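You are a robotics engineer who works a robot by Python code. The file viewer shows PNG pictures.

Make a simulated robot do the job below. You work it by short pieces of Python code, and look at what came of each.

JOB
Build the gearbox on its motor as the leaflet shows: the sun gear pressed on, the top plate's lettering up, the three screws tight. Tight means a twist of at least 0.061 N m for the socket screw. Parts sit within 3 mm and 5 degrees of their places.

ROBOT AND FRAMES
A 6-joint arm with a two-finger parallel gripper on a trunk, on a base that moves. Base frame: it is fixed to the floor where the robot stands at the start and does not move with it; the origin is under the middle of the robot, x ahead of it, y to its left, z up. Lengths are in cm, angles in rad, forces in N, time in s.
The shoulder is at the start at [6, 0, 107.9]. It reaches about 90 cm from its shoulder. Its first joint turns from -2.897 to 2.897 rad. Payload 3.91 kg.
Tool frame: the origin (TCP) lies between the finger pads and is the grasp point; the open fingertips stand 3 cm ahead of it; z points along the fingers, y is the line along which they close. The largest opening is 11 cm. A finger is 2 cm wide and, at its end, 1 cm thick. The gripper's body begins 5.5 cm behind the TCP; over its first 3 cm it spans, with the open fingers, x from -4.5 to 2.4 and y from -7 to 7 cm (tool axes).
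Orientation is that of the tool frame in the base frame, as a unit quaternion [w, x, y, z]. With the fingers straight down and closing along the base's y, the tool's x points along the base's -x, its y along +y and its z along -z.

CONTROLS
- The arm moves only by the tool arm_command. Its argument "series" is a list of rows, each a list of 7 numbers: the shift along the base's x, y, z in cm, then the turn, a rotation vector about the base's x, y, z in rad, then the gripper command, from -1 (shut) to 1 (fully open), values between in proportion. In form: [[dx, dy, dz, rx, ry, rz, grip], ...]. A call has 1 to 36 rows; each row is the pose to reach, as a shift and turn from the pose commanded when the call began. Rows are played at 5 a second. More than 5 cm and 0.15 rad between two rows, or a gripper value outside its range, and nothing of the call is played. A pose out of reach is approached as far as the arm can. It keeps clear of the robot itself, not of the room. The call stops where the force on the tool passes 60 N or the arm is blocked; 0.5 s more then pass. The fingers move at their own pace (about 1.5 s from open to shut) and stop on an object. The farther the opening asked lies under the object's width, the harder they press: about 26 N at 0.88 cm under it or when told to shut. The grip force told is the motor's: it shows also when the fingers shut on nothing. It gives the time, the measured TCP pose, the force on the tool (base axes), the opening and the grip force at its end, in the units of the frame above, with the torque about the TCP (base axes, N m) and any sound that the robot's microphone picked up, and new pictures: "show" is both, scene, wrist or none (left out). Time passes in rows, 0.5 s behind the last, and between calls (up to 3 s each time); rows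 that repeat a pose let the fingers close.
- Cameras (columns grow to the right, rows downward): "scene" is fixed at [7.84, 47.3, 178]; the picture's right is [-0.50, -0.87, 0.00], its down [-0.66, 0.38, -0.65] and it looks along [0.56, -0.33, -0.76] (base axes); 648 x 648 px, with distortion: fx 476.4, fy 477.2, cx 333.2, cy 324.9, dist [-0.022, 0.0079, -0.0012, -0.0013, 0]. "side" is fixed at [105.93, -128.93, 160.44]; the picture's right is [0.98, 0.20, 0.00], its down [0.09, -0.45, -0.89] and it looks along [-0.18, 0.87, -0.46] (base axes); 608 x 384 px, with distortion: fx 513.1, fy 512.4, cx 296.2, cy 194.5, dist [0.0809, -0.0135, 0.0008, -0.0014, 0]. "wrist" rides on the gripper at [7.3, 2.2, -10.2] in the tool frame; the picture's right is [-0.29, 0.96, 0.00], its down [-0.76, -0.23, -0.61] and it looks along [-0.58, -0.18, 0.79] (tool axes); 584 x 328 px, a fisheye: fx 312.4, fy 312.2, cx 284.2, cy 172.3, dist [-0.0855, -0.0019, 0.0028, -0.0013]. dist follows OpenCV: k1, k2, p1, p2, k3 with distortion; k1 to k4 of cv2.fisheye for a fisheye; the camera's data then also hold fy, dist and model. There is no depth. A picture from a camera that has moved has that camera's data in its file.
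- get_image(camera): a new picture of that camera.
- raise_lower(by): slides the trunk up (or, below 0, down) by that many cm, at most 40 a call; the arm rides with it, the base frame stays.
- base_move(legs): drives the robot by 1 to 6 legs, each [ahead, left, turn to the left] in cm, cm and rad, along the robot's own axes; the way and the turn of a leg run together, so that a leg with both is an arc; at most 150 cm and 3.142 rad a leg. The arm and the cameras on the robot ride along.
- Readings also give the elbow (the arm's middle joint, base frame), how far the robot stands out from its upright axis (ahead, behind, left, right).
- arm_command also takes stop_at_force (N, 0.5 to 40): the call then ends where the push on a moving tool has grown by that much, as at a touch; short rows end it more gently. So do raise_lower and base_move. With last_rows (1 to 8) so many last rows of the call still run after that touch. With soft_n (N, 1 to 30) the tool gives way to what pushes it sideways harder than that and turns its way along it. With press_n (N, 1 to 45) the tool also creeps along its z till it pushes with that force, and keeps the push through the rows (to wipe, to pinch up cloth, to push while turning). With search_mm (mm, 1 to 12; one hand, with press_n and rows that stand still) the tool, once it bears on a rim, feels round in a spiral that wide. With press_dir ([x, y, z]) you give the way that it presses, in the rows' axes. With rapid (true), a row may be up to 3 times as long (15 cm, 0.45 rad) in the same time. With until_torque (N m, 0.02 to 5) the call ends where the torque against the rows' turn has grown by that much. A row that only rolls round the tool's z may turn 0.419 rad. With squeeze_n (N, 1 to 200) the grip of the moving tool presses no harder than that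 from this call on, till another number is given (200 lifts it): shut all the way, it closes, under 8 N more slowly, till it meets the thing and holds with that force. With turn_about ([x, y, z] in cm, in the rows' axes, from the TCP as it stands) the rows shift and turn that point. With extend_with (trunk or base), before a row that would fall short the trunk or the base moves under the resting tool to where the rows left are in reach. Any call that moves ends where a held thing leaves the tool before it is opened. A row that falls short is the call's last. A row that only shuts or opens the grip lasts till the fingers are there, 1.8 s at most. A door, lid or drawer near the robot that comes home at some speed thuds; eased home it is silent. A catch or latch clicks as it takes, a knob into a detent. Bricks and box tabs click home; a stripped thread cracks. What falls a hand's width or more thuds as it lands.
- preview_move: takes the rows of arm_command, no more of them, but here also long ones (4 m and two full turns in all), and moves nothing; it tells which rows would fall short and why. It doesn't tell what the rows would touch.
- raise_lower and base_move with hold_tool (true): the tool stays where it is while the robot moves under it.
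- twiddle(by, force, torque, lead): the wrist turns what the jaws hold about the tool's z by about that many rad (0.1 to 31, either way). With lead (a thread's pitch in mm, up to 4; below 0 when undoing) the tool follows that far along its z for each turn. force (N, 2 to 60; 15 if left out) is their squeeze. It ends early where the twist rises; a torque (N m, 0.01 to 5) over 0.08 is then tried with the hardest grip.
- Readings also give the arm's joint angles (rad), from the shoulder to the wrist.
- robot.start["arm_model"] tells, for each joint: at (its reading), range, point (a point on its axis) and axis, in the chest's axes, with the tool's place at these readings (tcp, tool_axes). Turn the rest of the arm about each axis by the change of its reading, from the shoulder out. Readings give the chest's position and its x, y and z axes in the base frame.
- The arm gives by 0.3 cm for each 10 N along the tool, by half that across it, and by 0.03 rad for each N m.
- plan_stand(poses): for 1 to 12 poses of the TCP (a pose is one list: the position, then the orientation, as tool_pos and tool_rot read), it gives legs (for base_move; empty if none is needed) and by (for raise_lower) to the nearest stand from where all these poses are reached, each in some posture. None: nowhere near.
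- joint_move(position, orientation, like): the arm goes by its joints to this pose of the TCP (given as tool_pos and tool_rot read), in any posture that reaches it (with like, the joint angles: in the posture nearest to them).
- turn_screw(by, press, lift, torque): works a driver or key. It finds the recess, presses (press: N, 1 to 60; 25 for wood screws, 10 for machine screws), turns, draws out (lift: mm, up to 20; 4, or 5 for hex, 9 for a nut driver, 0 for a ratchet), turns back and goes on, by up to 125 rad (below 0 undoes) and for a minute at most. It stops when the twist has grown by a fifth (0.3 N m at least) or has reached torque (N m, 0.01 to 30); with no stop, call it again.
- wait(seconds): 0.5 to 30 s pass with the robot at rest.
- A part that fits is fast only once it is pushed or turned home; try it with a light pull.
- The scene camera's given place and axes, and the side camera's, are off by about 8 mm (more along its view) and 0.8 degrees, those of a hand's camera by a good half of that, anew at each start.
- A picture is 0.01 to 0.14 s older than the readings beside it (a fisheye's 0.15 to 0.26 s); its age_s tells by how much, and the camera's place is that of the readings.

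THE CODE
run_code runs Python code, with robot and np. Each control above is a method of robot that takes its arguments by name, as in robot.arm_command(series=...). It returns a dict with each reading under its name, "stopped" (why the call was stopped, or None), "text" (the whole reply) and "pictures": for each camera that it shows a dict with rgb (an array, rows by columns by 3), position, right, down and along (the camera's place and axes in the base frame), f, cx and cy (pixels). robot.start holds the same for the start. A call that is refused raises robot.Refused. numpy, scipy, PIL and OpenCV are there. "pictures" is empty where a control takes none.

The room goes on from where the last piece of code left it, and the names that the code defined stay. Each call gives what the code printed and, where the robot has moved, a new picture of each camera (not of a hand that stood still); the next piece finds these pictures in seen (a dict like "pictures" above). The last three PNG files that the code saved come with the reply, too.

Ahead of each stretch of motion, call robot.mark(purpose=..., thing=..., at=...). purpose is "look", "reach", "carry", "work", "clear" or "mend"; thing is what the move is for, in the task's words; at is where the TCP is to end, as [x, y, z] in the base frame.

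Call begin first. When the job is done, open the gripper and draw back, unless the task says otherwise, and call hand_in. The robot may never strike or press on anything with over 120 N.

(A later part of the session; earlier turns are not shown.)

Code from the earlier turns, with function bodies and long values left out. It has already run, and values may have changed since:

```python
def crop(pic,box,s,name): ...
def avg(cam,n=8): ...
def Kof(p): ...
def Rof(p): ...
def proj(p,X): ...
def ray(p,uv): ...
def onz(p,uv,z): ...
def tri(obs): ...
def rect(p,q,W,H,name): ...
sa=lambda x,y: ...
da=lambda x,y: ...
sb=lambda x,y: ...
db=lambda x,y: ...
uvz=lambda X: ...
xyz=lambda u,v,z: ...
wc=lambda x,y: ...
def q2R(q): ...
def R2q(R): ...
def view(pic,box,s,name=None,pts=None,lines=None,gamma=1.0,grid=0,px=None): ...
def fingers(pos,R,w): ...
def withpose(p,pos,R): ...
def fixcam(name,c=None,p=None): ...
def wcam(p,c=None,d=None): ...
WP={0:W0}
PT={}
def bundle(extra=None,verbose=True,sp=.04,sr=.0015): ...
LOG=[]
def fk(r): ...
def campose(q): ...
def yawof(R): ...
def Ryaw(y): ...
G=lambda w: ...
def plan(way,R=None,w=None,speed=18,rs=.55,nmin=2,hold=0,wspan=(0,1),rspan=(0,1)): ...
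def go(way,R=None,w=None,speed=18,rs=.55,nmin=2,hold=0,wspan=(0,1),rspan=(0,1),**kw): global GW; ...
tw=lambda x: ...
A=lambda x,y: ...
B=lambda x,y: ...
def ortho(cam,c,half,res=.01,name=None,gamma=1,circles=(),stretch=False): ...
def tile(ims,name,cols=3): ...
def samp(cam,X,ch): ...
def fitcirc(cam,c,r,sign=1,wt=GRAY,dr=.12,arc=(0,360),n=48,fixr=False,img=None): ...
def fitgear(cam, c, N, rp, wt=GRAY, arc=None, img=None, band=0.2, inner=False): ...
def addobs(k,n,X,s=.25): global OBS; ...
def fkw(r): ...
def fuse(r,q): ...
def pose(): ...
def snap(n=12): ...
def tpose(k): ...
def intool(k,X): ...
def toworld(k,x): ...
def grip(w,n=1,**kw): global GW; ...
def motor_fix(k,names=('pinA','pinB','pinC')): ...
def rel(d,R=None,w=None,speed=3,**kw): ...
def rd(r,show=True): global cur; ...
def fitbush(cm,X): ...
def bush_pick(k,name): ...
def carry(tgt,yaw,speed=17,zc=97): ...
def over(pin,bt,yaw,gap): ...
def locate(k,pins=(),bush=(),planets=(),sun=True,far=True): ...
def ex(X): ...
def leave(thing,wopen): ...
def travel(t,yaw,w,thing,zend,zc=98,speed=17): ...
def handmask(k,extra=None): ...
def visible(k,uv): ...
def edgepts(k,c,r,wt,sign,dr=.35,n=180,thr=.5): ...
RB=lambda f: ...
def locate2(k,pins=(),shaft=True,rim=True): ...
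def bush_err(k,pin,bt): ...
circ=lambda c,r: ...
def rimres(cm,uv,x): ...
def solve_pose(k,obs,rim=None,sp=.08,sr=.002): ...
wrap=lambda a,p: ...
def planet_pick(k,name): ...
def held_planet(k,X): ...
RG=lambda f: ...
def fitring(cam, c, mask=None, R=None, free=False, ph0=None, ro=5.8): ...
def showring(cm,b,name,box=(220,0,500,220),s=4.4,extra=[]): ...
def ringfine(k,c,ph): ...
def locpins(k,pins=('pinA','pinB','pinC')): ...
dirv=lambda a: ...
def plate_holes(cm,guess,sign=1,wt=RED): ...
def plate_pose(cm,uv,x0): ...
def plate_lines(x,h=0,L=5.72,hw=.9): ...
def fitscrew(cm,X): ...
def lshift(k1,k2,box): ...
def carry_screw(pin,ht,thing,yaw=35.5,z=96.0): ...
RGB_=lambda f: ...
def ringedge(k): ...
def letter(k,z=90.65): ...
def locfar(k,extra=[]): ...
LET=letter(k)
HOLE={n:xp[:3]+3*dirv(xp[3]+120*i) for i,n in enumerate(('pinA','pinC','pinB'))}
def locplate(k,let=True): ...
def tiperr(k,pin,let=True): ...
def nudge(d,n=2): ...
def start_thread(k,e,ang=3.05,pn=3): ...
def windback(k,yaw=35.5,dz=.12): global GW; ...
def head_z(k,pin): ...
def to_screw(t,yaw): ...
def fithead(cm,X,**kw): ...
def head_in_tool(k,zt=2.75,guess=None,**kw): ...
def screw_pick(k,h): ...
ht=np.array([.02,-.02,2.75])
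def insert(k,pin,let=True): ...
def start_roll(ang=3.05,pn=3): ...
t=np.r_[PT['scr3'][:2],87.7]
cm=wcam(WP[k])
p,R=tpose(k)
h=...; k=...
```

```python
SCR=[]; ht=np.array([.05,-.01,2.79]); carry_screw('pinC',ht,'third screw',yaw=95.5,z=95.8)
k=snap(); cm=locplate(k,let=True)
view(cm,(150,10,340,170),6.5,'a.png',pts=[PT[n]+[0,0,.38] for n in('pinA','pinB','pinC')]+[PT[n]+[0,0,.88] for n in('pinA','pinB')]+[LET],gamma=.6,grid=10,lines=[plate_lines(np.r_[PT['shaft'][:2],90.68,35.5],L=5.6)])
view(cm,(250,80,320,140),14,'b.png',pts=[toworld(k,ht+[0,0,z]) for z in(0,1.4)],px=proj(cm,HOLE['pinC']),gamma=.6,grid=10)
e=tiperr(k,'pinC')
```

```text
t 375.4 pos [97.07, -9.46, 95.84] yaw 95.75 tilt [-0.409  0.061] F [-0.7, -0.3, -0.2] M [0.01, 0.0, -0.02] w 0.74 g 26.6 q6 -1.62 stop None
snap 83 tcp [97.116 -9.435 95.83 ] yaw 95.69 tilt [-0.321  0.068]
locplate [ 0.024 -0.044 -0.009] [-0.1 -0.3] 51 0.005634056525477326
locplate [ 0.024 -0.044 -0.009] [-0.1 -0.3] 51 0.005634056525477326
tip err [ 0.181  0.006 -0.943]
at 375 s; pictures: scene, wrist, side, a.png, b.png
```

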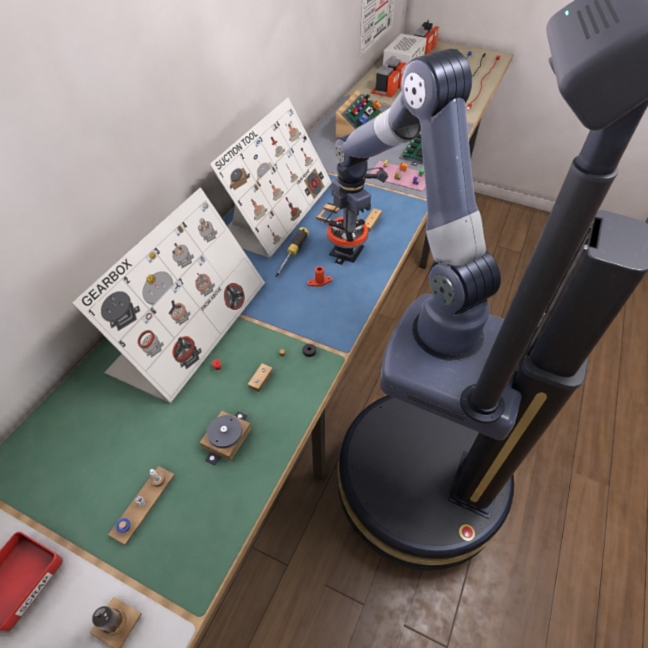

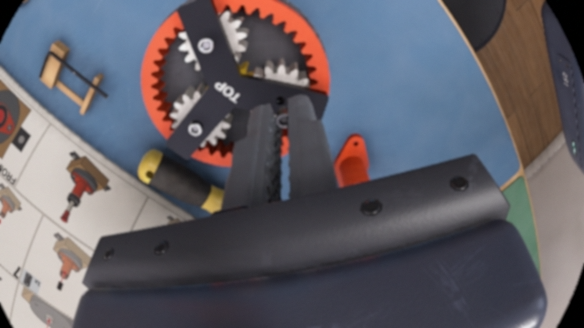

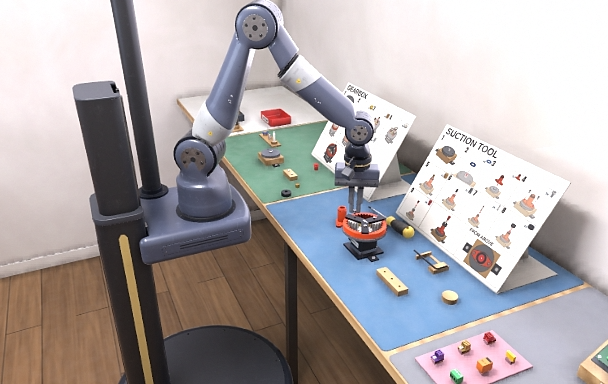

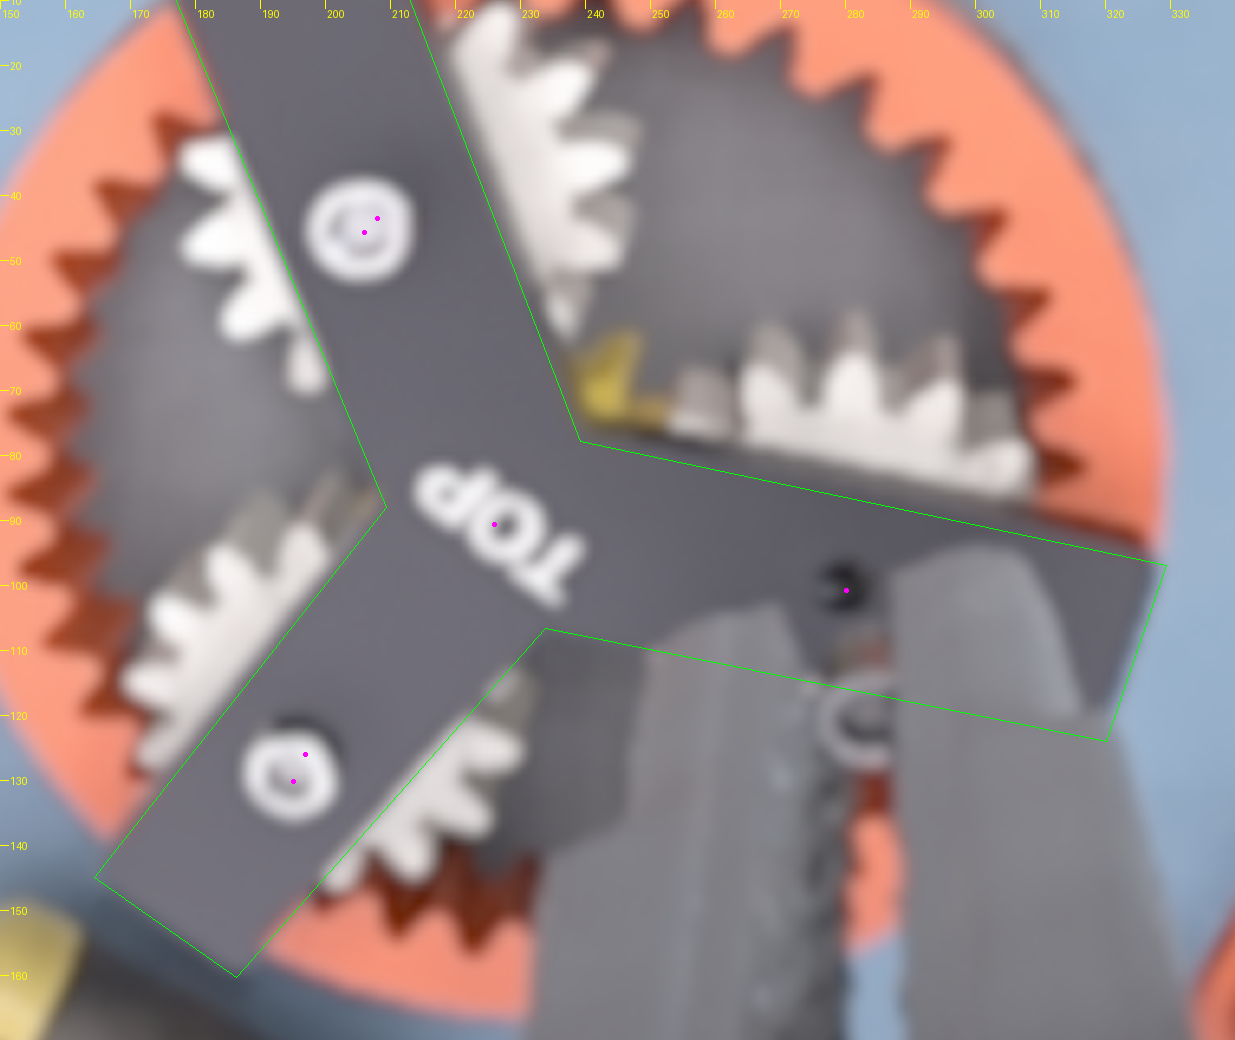

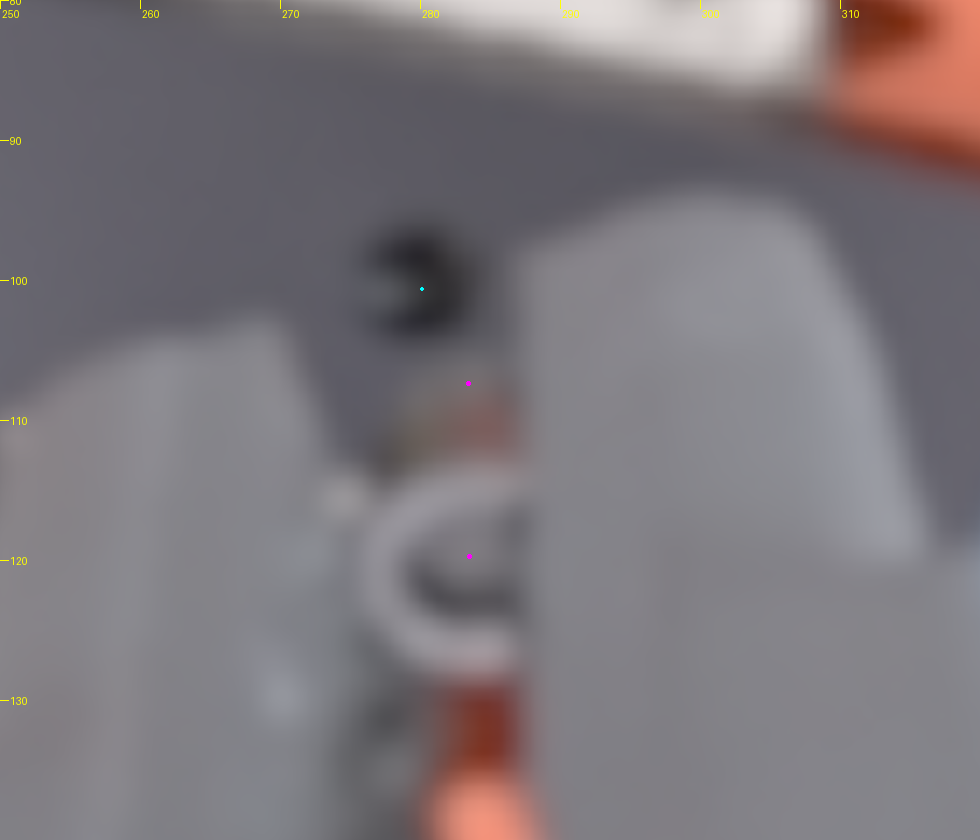

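```python
ht=np.array([.0,-.015,2.78]); HOLE['pinC']=onz(cm,(279.5,100.4),HOLE['pinC'][2])
k,e=insert(k,'pinC')
```

```text
locplate [ 0.024 -0.044 -0.009] [-0.1 -0.3] 51 0.005634056525477326
tip err [ 0.203 -0.059 -0.954]
t 376.3 pos [97.28, -9.46, 95.05] yaw 95.84 tilt [-0.409  0.06 ] F [0.0, 0.9, 0.8] M [0.01, -0.03, 0.01] w 0.74 g 25.9 q6 -1.62 stop None
snap 84 tcp [97.315 -9.462 95.09 ] yaw 95.70 tilt [-0.36   0.067]
locplate [0.019 0.015 0.043] [-0.1 -0.2] 52 0.0060220866826985455
tip err [ 0.011 -0.092 -0.266]
t 378.5 pos [97.29, -9.4, 94.35] yaw 95.59 tilt [-0.239 -0.093] F [-0.6, -0.5, 0.5] M [0.01, 0.03, 0.0] w 0.74 g 25.8 q6 -1.621 stop stopped in row 9: the force on the tool changed by as much as was asked; the commanded pose now lies on the row's line, as far along as the tool got
snap 85 tcp [97.358 -9.479 94.331] yaw 95.67 tilt [-0.27  -0.023]
locplate [ 0.01  -0.033 -0.06 ] [-1.  -0.3] 52 0.006963069673449507
tip err [-0.026 -0.021  0.596]
at 378 s; pictures: scene, wrist, side, b.png
```

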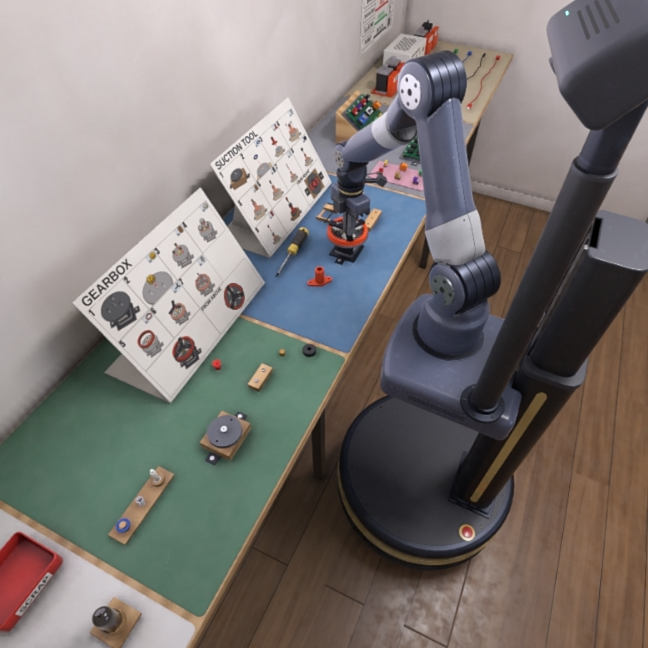

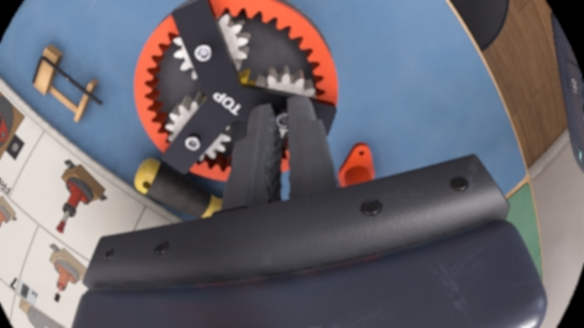

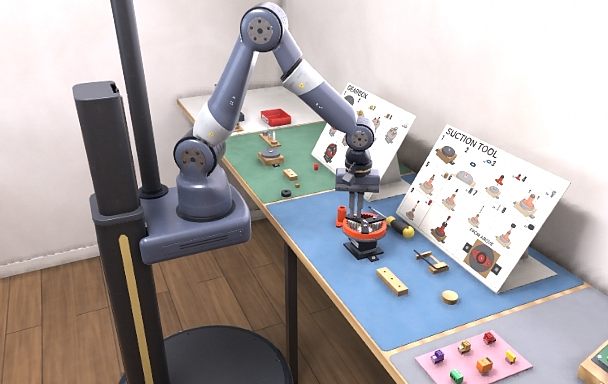

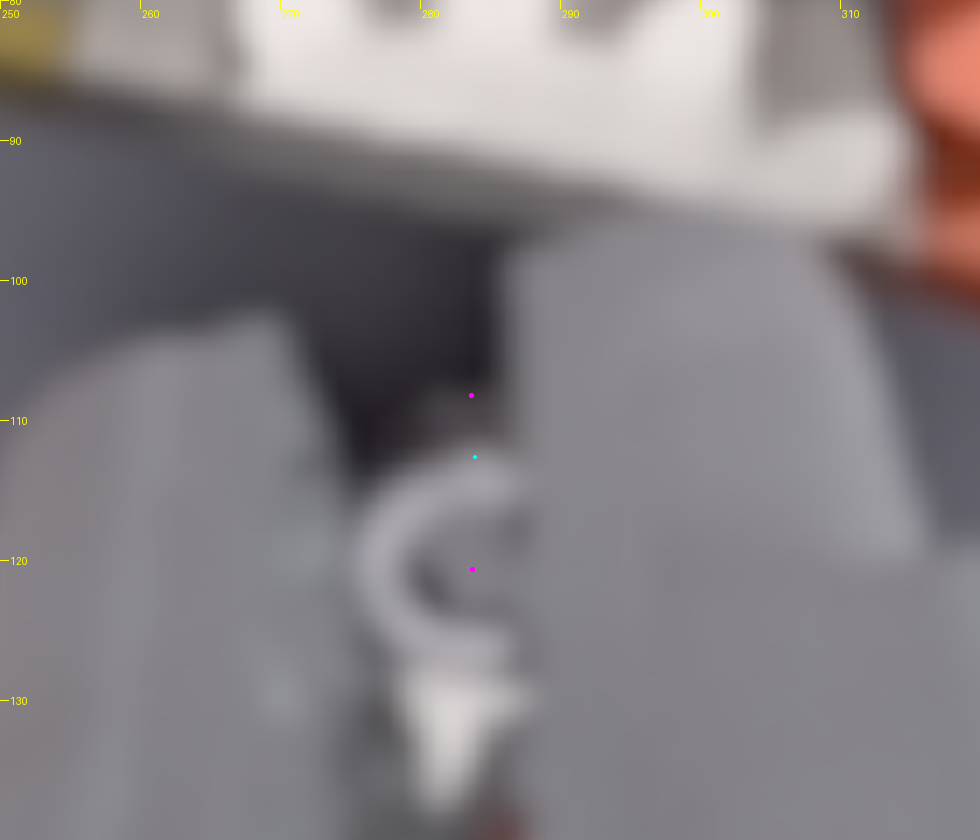

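```python
robot.mark(purpose='work',thing='third screw',at=[97.31,-9.5,93.9])
start_roll()
k=snap(); print(tpose(k)[0])
if abs(cur['moment'][2])<.07 and np.hypot(*cur['force'][:2])<6:
    r=rd(robot.twiddle(by=28.2,force=15,lead=.7,torque=.1)); GW=r['width']
    k=snap(); cm=locplate(k,False); p,R=tpose(k); print(p); head_z(k,'pinC')
view(cm,(200,30,370,190),6.5,'a.png',pts=[np.r_[PT['pinC'][:2],z] for z in(90.68,91.08,91.5)],gamma=.7,grid=10)
```

```text
t 381.5 pos [97.29, -9.42, 94.3] yaw -78.96 tilt [-0.364 -0.442] F [-0.1, -2.3, 0.6] M [-0.08, -0.01, 0.04] w 0.73 g 26.0 q6 1.438 stop None
snap 86 tcp [97.329 -9.479 94.293] yaw -78.95 tilt [-0.355 -0.477]
[97.329 -9.479 94.293]
t 447.1 pos [97.22, -9.46, 94.19] yaw -50.42 tilt [-0.866 -0.226] F [-0.4, -0.4, 1.0] M [-0.04, 0.0, 0.0] w 1.45 g 0.0 q6 0.935 stop it turns too hard, or the strokes slip, at about 0.07 N m
    ['mean force: [-0.49, -0.33, 0.19]', 'fingers rolled: 27.506', 'strokes: 11']
snap 87 tcp [97.358 -9.484 94.163] yaw -50.49 tilt [-0.802 -0.283]
locplate [ 0.082  0.02  -0.068] [] 16 0.008103916584187854
[97.44  -9.464 94.096]
pinC head top z [91.156] side res px [-0.788 -0.028] r 0.4107541152716236
at 447 s; pictures: scene, wrist, side, a.png
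```

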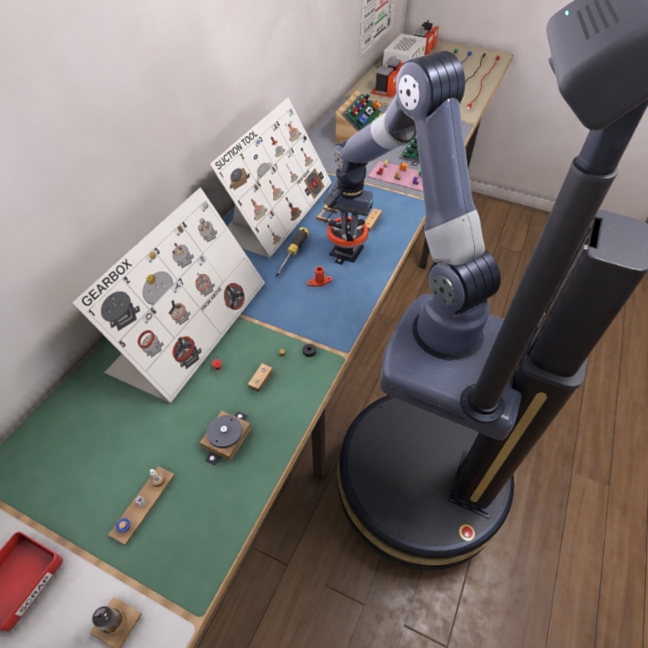

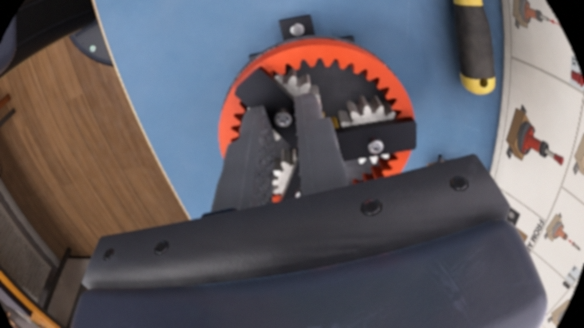

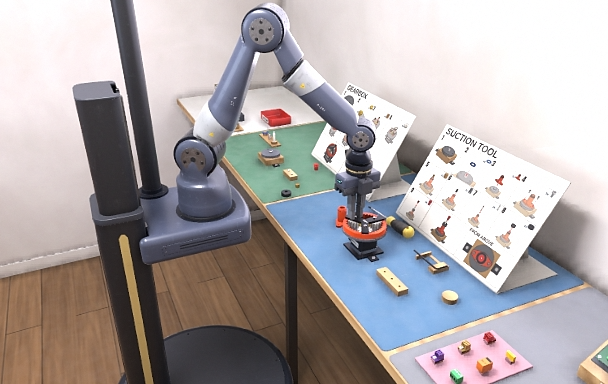

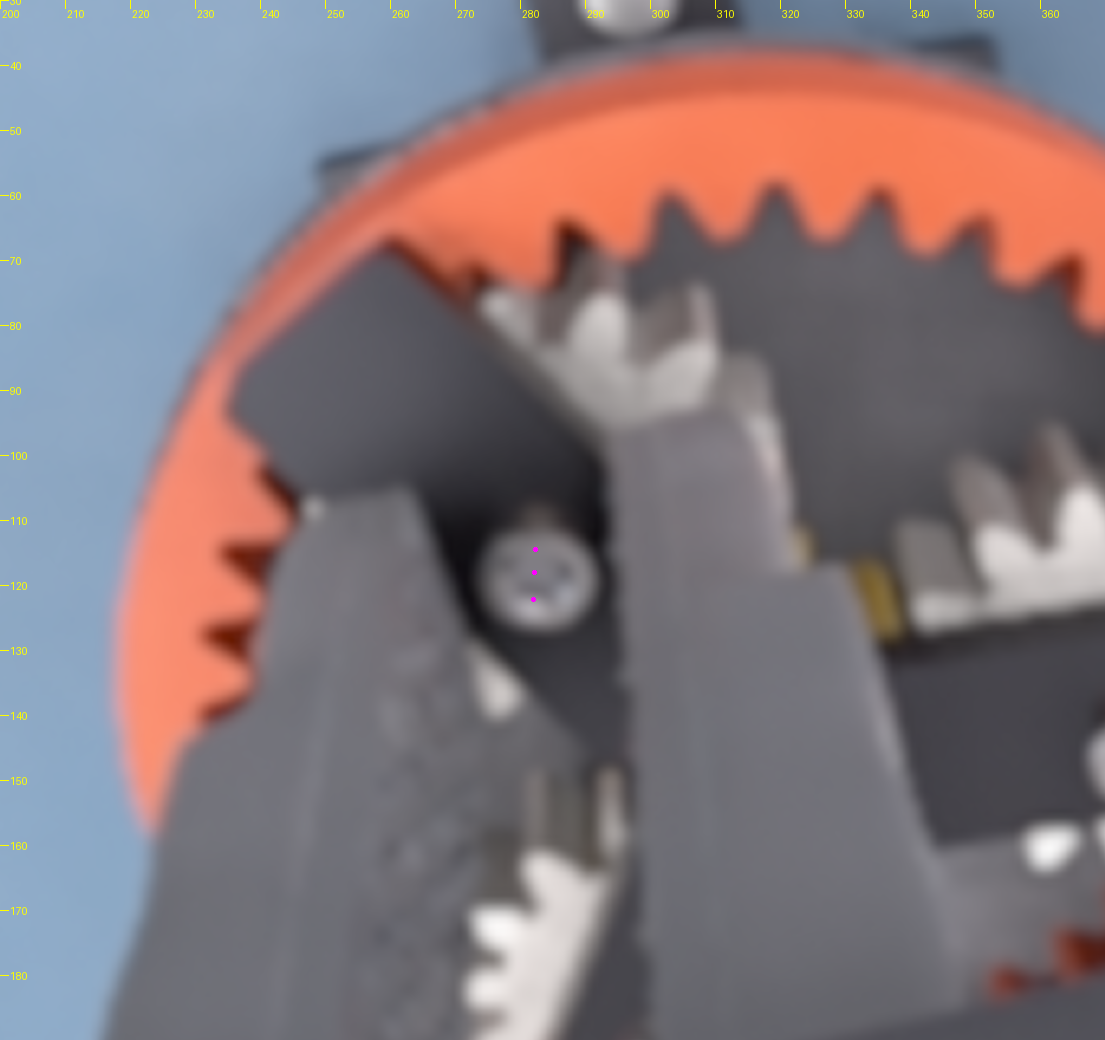

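```python
def roll_to(yaw,d=(0,0,0),w=None):
    p,R=pose(); return go(p+np.array(d,float),yaw,w,speed=3,rs=.55)
h=head_in_tool(k,2.94); d=R.apply([h[0],h[1],0])
roll_to(35.5,[d[0]*.6,d[1]*.6,-.15])
k=snap(); cm=locplate(k,False); p,R=tpose(k); print(p); head_z(k,'pinC'); head_z(k,'pinB')
a=fitcirc(cm,np.r_[PT['pinC'][:2],91.13],.41,-1,[0,0,1],dr=.2); print(intool(k,a[0]))
view(cm,(160,30,350,190),6.5,'a.png',pts=[np.r_[PT[n][:2],z] for z in(90.68,91.08,91.5) for n in('pinA','pinB','pinC')],gamma=.7,grid=10,lines=[plate_lines(np.r_[PT['shaft'][:2],90.68,35.5],L=5.6)])
```

```text
head in tool [ 0.027 -0.046  2.941] (np.float64(0.4104186644801921), np.float64(0.006464584952360797))
t 450.9 pos [97.27, -9.43, 93.95] yaw 35.53 tilt [-0.362  0.004] F [-0.7, 0.0, -0.2] M [0.01, 0.01, 0.02] w 1.45 g 0.0 q6 -0.571 stop None
snap 88 tcp [97.287 -9.483 94.031] yaw 35.50 tilt [-0.3   -0.001]
locplate [ 0.05   0.01  -0.129] [0.  2.1] 35 0.006975647187367429
[97.337 -9.473 93.902]
pinC head top z [91.195] side res px [ 0.52  -0.005] r 0.41746159330960186
pinB head top z [91.24] side res px [-0.493 -0.211] r 0.4190411261311525
[ 0.001 -0.053  2.772]
at 451 s; pictures: scene, wrist, side, a.png
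```

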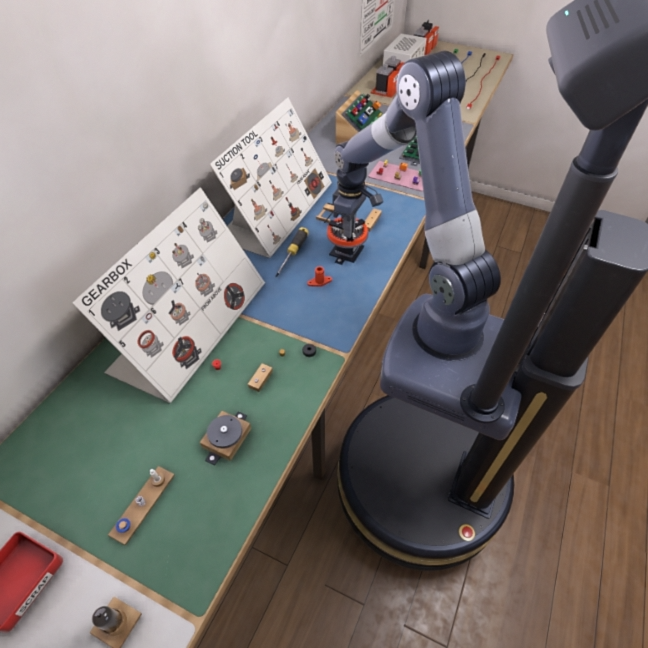

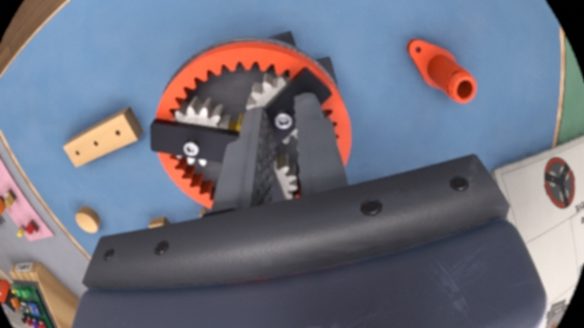

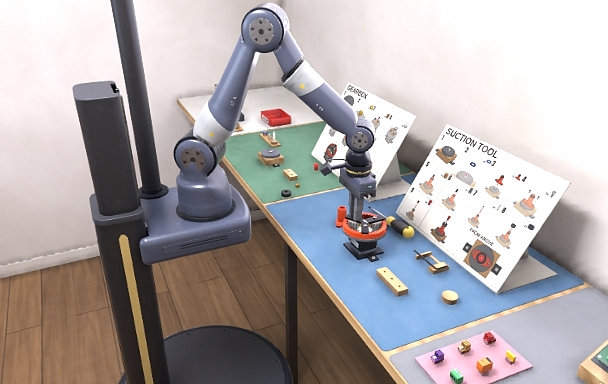

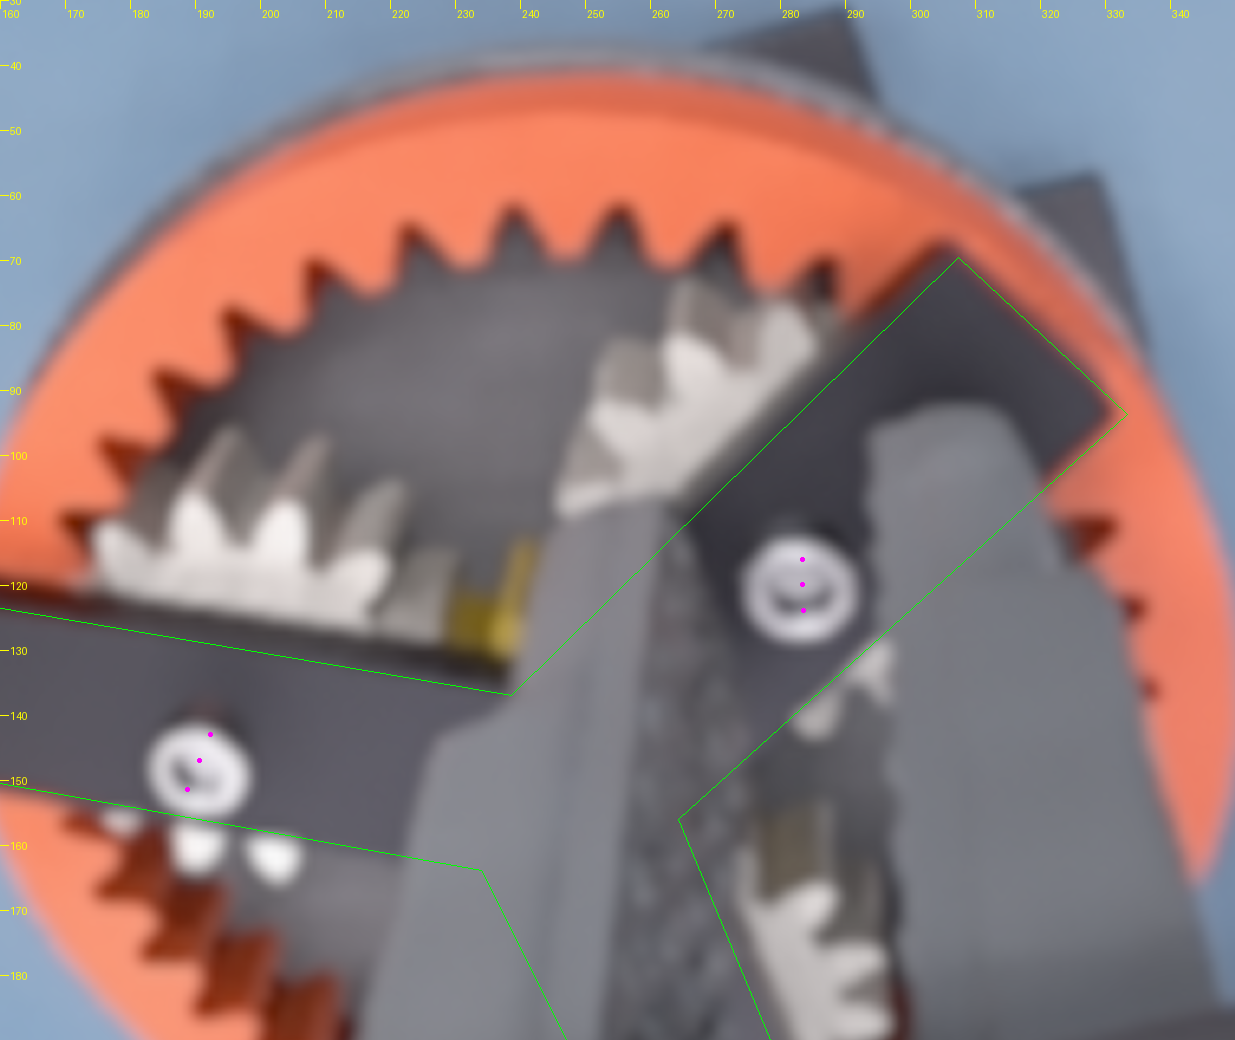

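```python
def turn(ang,step=.1,tq=None,hold=0):
    _,R=pose(); ax=R.apply([0,0,1]); n=int(np.ceil(abs(ang)/step))
    rows=[[0,0,0,*[float(v) for v in ax*ang*(i+1)/n],-1] for i in range(n)]; rows+=[rows[-1]]*hold
    return rd(robot.arm_command(series=rows,**({'until_torque':tq} if tq else {})))
grip(0,1,squeeze_n=200); ka=snap()
turn(2.6,.1,.12); k=snap()
tile([view(wcam(WP[kk]),(265,100,305,140),15,gamma=.6) for kk in(ka,k)],'a.png')
```

```text
t 451.5 pos [97.3, -9.4, 93.91] yaw 35.53 tilt [-0.362  0.004] F [-0.4, -0.2, 0.4] M [-0.03, 0.02, -0.05] w 0.72 g 26.3 q6 -0.571 stop None
    ['mean force: [-0.51, 0.09, 0.01]']
snap 89 tcp [97.31  -9.466 93.963] yaw 35.49 tilt [-0.389 -0.004]
t 459.1 pos [97.28, -9.41, 93.9] yaw -113.26 tilt [-0.35  -0.093] F [2.1, 1.7, 0.6] M [0.01, -0.06, 0.06] w 0.68 g 25.8 q6 2.03 stop None
snap 90 tcp [97.27  -9.551 93.97 ] yaw -113.37 tilt [-0.285 -0.118]
at 459 s; pictures: scene, wrist, side, a.png
```

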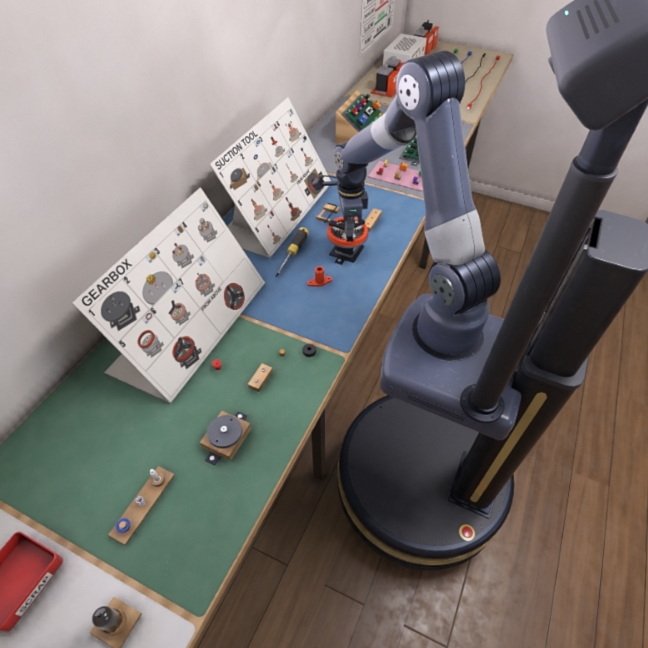

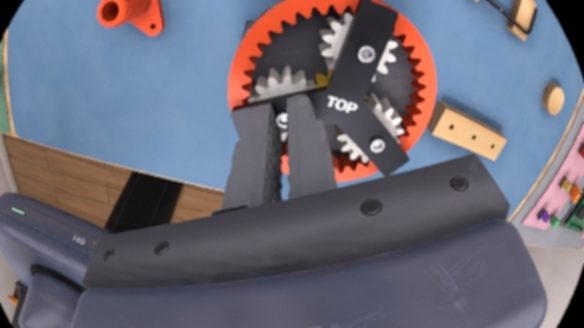

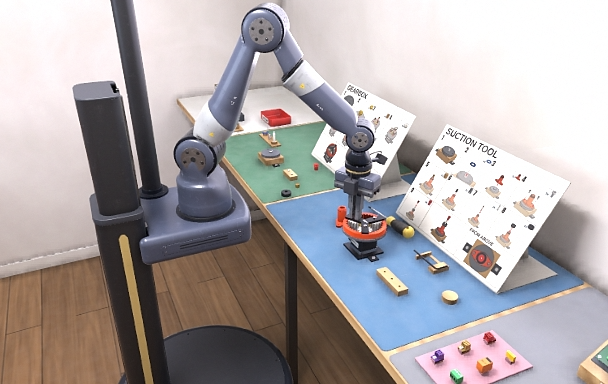

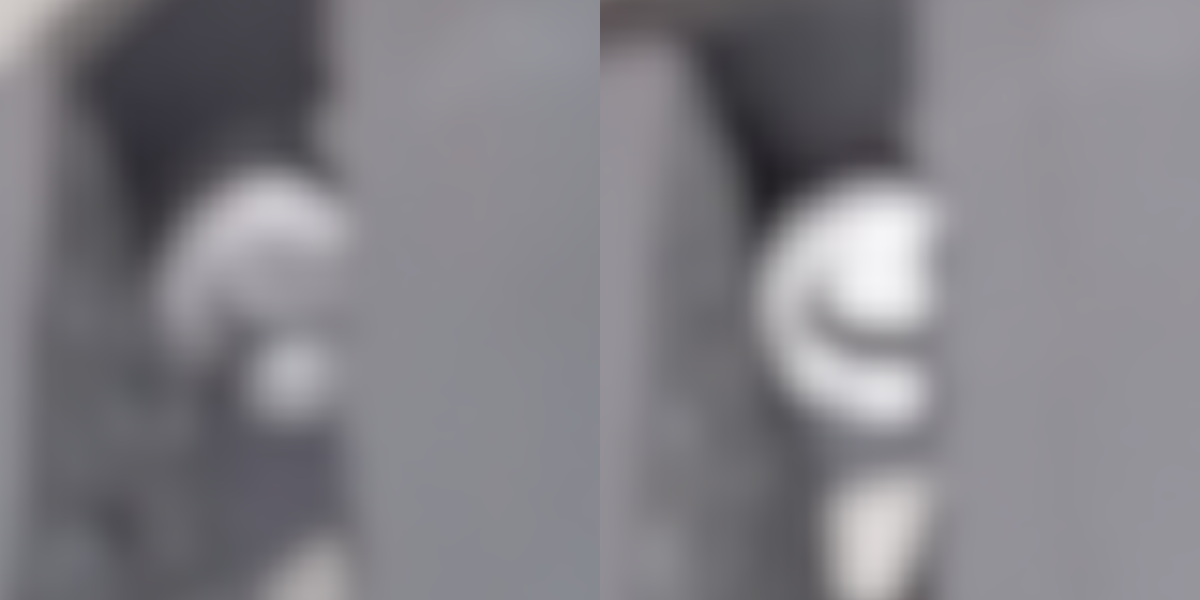

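```python
def torque(n=6,t=.5):
    M=[];F=[]
    for i in range(n):
        r=robot.wait(seconds=t); M.append(r['moment']); F.append(r['force'])
    rd(r); M=np.array(M); print('Mz',M[:,2],'mean',M.mean(0),'+-',M.std(0,ddof=1).mean()/np.sqrt(n),'F',np.mean(F,0)); return M
M=torque(4,1.0)
print(cur['text'])
free=np.array([l['moment'] for l in LOG if l['grip_force']<1 and np.linalg.norm(l['force'])<1.5]); print(len(free),free.mean(0),free.std(0))
```

```text
t 463.1 pos [97.28, -9.41, 93.9] yaw -113.26 tilt [-0.254 -0.03 ] F [3.1, 0.7, 1.3] M [0.05, -0.06, 0.0] w 0.68 g 26.0 q6 2.028 stop None
    ['mean force: [2.64, 0.07, 1.01]']
Mz [ 0.04 -0.03  0.01  0.  ] mean [ 0.03  -0.068  0.005] +- 0.013220890422171108 F [2.425 0.7   1.   ]
clock: 463.1
tool_pos: [97.28, -9.41, 93.9]
tool_rot: [-0.001, 0.835, 0.55, -0.002]
force: [3.1, 0.7, 1.3]
mean force: [2.64, 0.07, 1.01]
moment: [0.05, -0.06, 0.0]
width: 0.68
grip_force: 26.0
joint angles: [0.553, 0.614, 0.0, 1.695, -0.002, 0.834, 2.028]
elbow: [74.54, -10.49, 139.45]
trunk travel left (down, up): [-51.9, 7.1]
robot x, y, heading: [51.07, -15.01, 0.605]
stands out: [50.9, 29.6, 29.6, 29.6]
chest position: [51.14, -15.03, 107.93]
chest axes: [[0.8237, 0.5671, -0.0007], [-0.5671, 0.8237, 0.0002], [0.0007, 0.0003, 1.0]]
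42 [-0.004  0.001  0.001] [0.023 0.018 0.021]
at 463 s; pictures: scene, wrist, side
```

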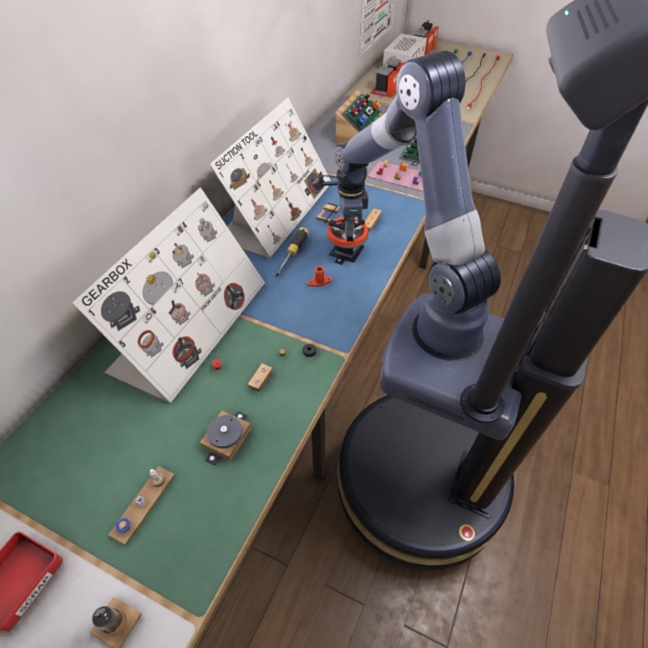

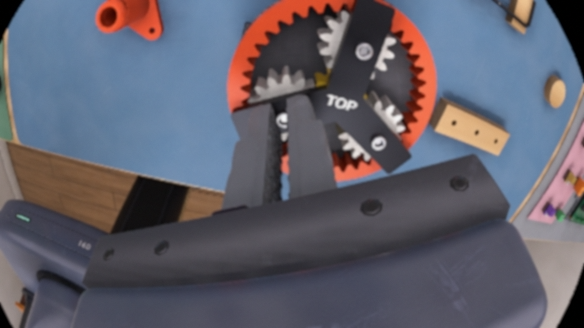

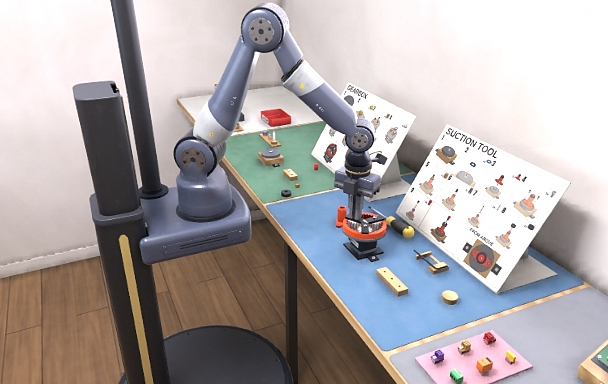

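```python
r=rd(robot.twiddle(by=6,force=60,lead=.7,torque=.1)); GW=r['width']
k=snap(); cm=locplate(k,False); p,R=tpose(k); print(p); head_z(k,'pinC')
view(cm,(200,30,370,190),6.5,'a.png',pts=[np.r_[PT['pinC'][:2],z] for z in(90.68,91.08,91.5)],gamma=.7,grid=10)
```

```text
t 479.5 pos [97.3, -9.39, 93.97] yaw -97.29 tilt [-0.839 -0.433] F [-0.7, 0.0, 0.1] M [-0.02, 0.0, -0.02] w 1.44 g 0.1 q6 1.758 stop None
    ['mean force: [-0.44, 0.07, -0.66]', 'fingers rolled: 6.004', 'strokes: 3']
snap 91 tcp [97.343 -9.52  94.018] yaw -97.32 tilt [-0.818 -0.469]
locplate [ 0.051  0.05  -0.01 ] [] 30 0.004768446076299782
[97.394 -9.47  94.009]
pinC head top z [91.076] side res px [-0.525 -0.009] r 0.4043286272528729
at 480 s; pictures: scene, wrist, side, a.png
```

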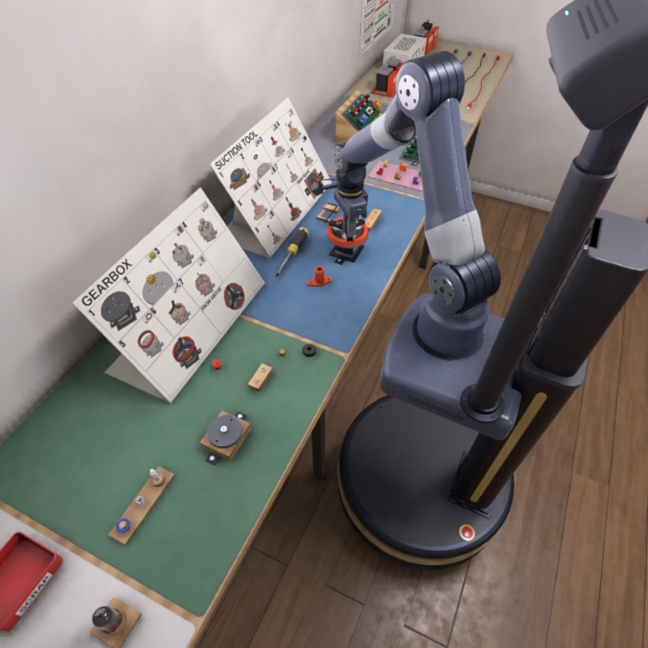

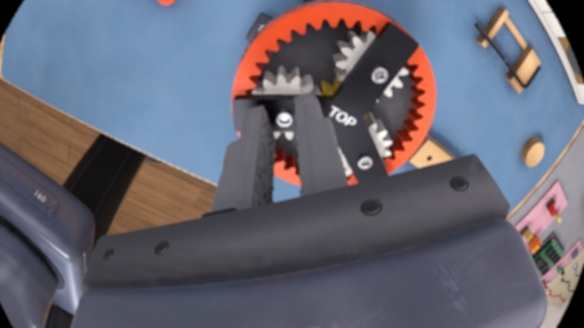

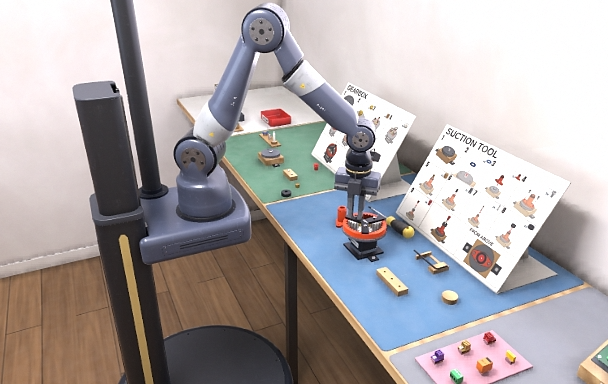

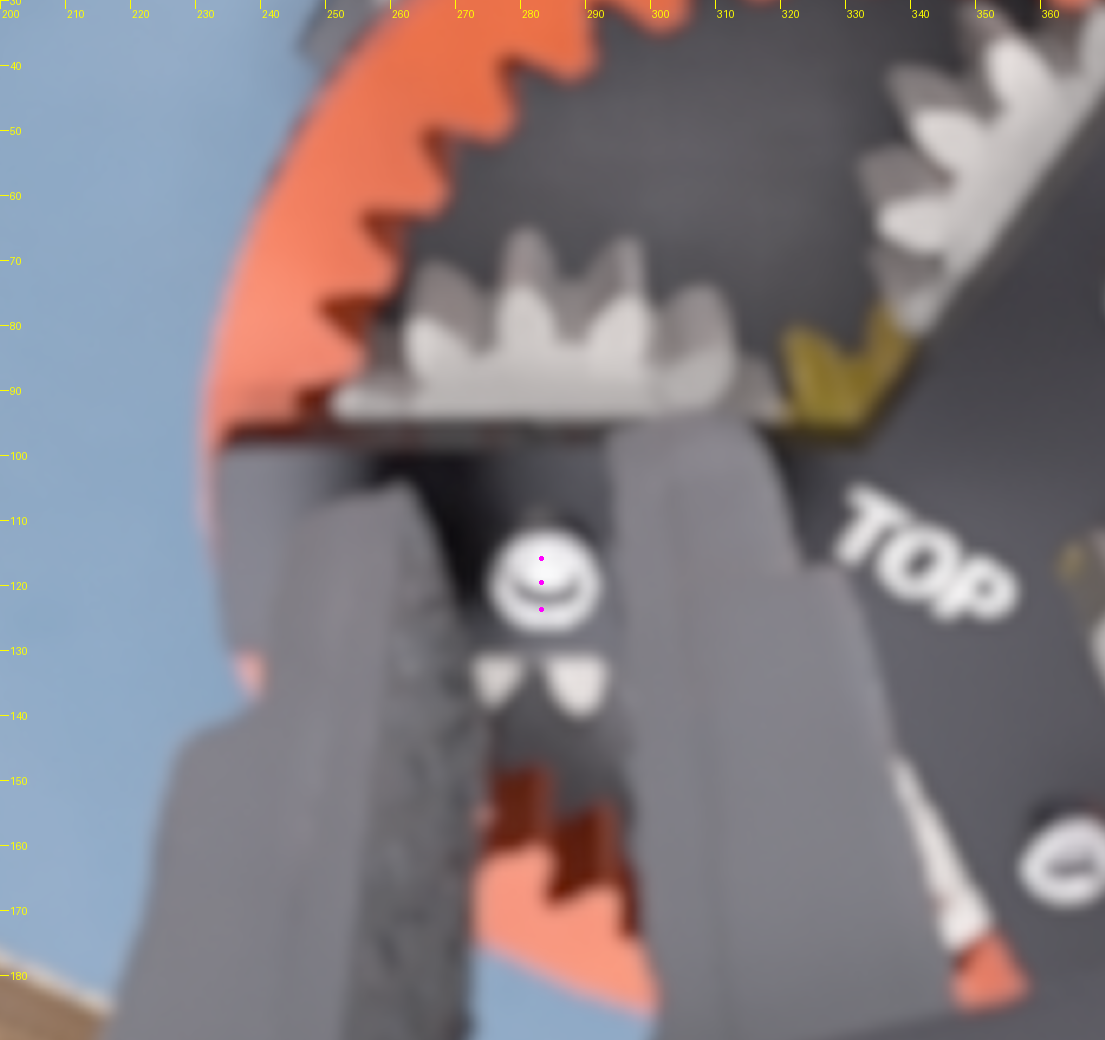

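```python
nudge([-.03,-.02,-.14],1)
r=rd(robot.twiddle(by=10,force=60,lead=.7,torque=.1)); GW=r['width']
k=snap(); cm=locplate(k,False); p,R=tpose(k); print(p); head_z(k,'pinC')
view(cm,(200,30,370,190),6.5,'a.png',pts=[np.r_[PT['pinC'][:2],z] for z in(90.68,91.08,91.5)],gamma=.7,grid=10)
```

```text
t 480.1 pos [97.23, -9.56, 93.89] yaw -97.22 tilt [-0.753 -0.359] F [-0.4, 2.5, 2.0] M [0.07, -0.06, 0.04] w 1.43 g 0.0 q6 1.756 stop None
t 528.5 pos [97.1, -9.39, 94.09] yaw 7.91 tilt [-0.638 -0.733] F [-0.2, -0.4, 0.4] M [0.02, 0.02, 0.0] w 1.39 g 0.0 q6 -0.07 stop None
    ['mean force: [-0.45, 0.12, 0.17]', 'fingers rolled: 10.001', 'strokes: 10']
snap 92 tcp [97.193 -9.453 94.102] yaw 7.90 tilt [-0.526 -0.761]
locplate [ 0.089 -0.012 -0.026] [] 38 0.00424967212555849
[97.282 -9.466 94.076]
pinC head top z [91.211] side res px [0.028 0.001] r 0.41637337566317106
at 529 s; pictures: scene, wrist, side, a.png
```

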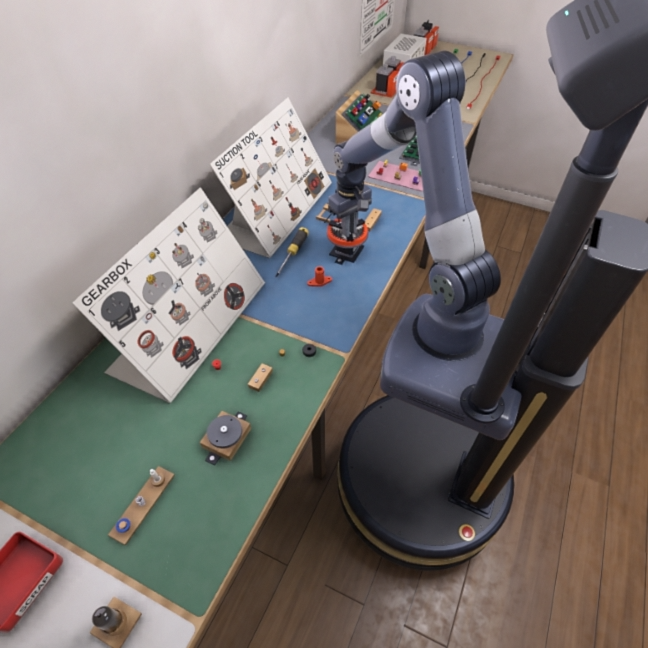

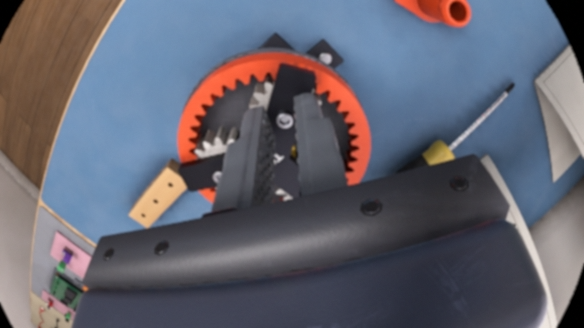

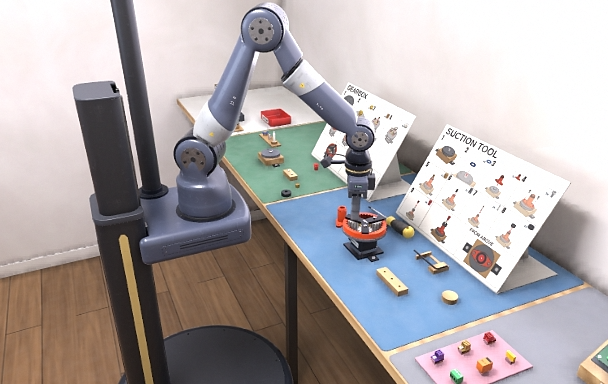

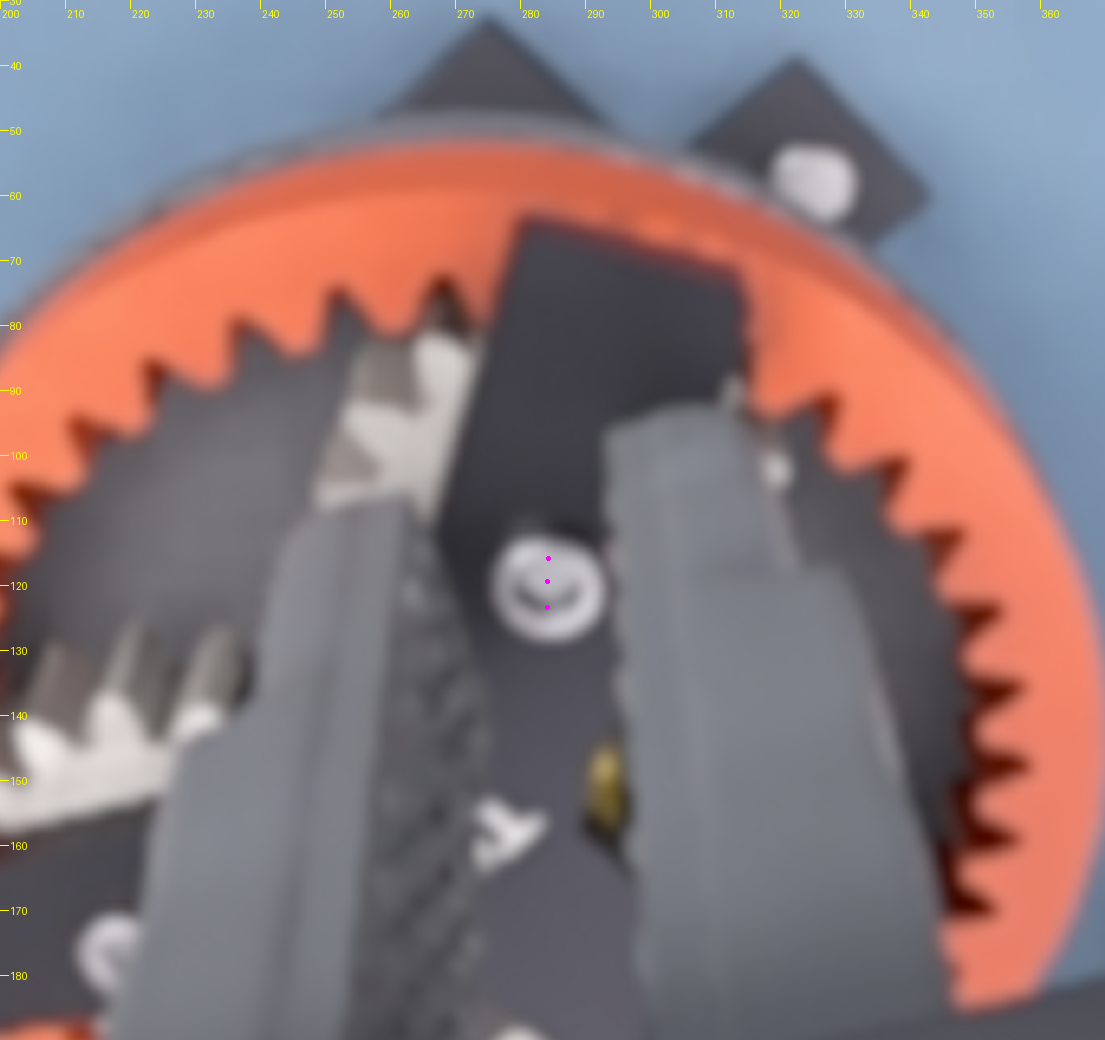

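```python
h=head_in_tool(k,tpose(k)[0][2]-91.15); d=R.apply([h[0],h[1],0])
go(pose()[0]+[d[0]*.5,d[1]*.5,-.12],yawof(R),speed=2)
grip(0,2); ka=snap()
turn(1.0,.1,.085)
```

```text
head in tool [-0.083 -0.015  2.925] (np.float64(0.4202325209086874), np.float64(0.007743172521405717))
t 529.3 pos [97.24, -9.47, 93.95] yaw 7.80 tilt [-0.213 -0.244] F [-0.6, -0.5, -1.2] M [0.0, -0.01, -0.02] w 1.39 g 0.0 q6 -0.086 stop None
t 530.1 pos [97.28, -9.46, 94.0] yaw 7.80 tilt [-0.213 -0.244] F [0.1, -0.9, 0.2] M [0.04, 0.04, 0.03] w 0.73 g 26.1 q6 -0.086 stop None
    ['mean force: [-0.14, -0.13, -0.04]']
snap 93 tcp [97.302 -9.507 93.988] yaw 7.88 tilt [-0.159 -0.183]
t 533.3 pos [97.28, -9.44, 93.99] yaw -49.54 tilt [-0.256 -0.008] F [0.5, 1.4, -0.6] M [0.06, -0.01, 0.01] w 0.72 g 26.1 q6 0.916 stop None
at 533 s; pictures: scene, wrist, side
```

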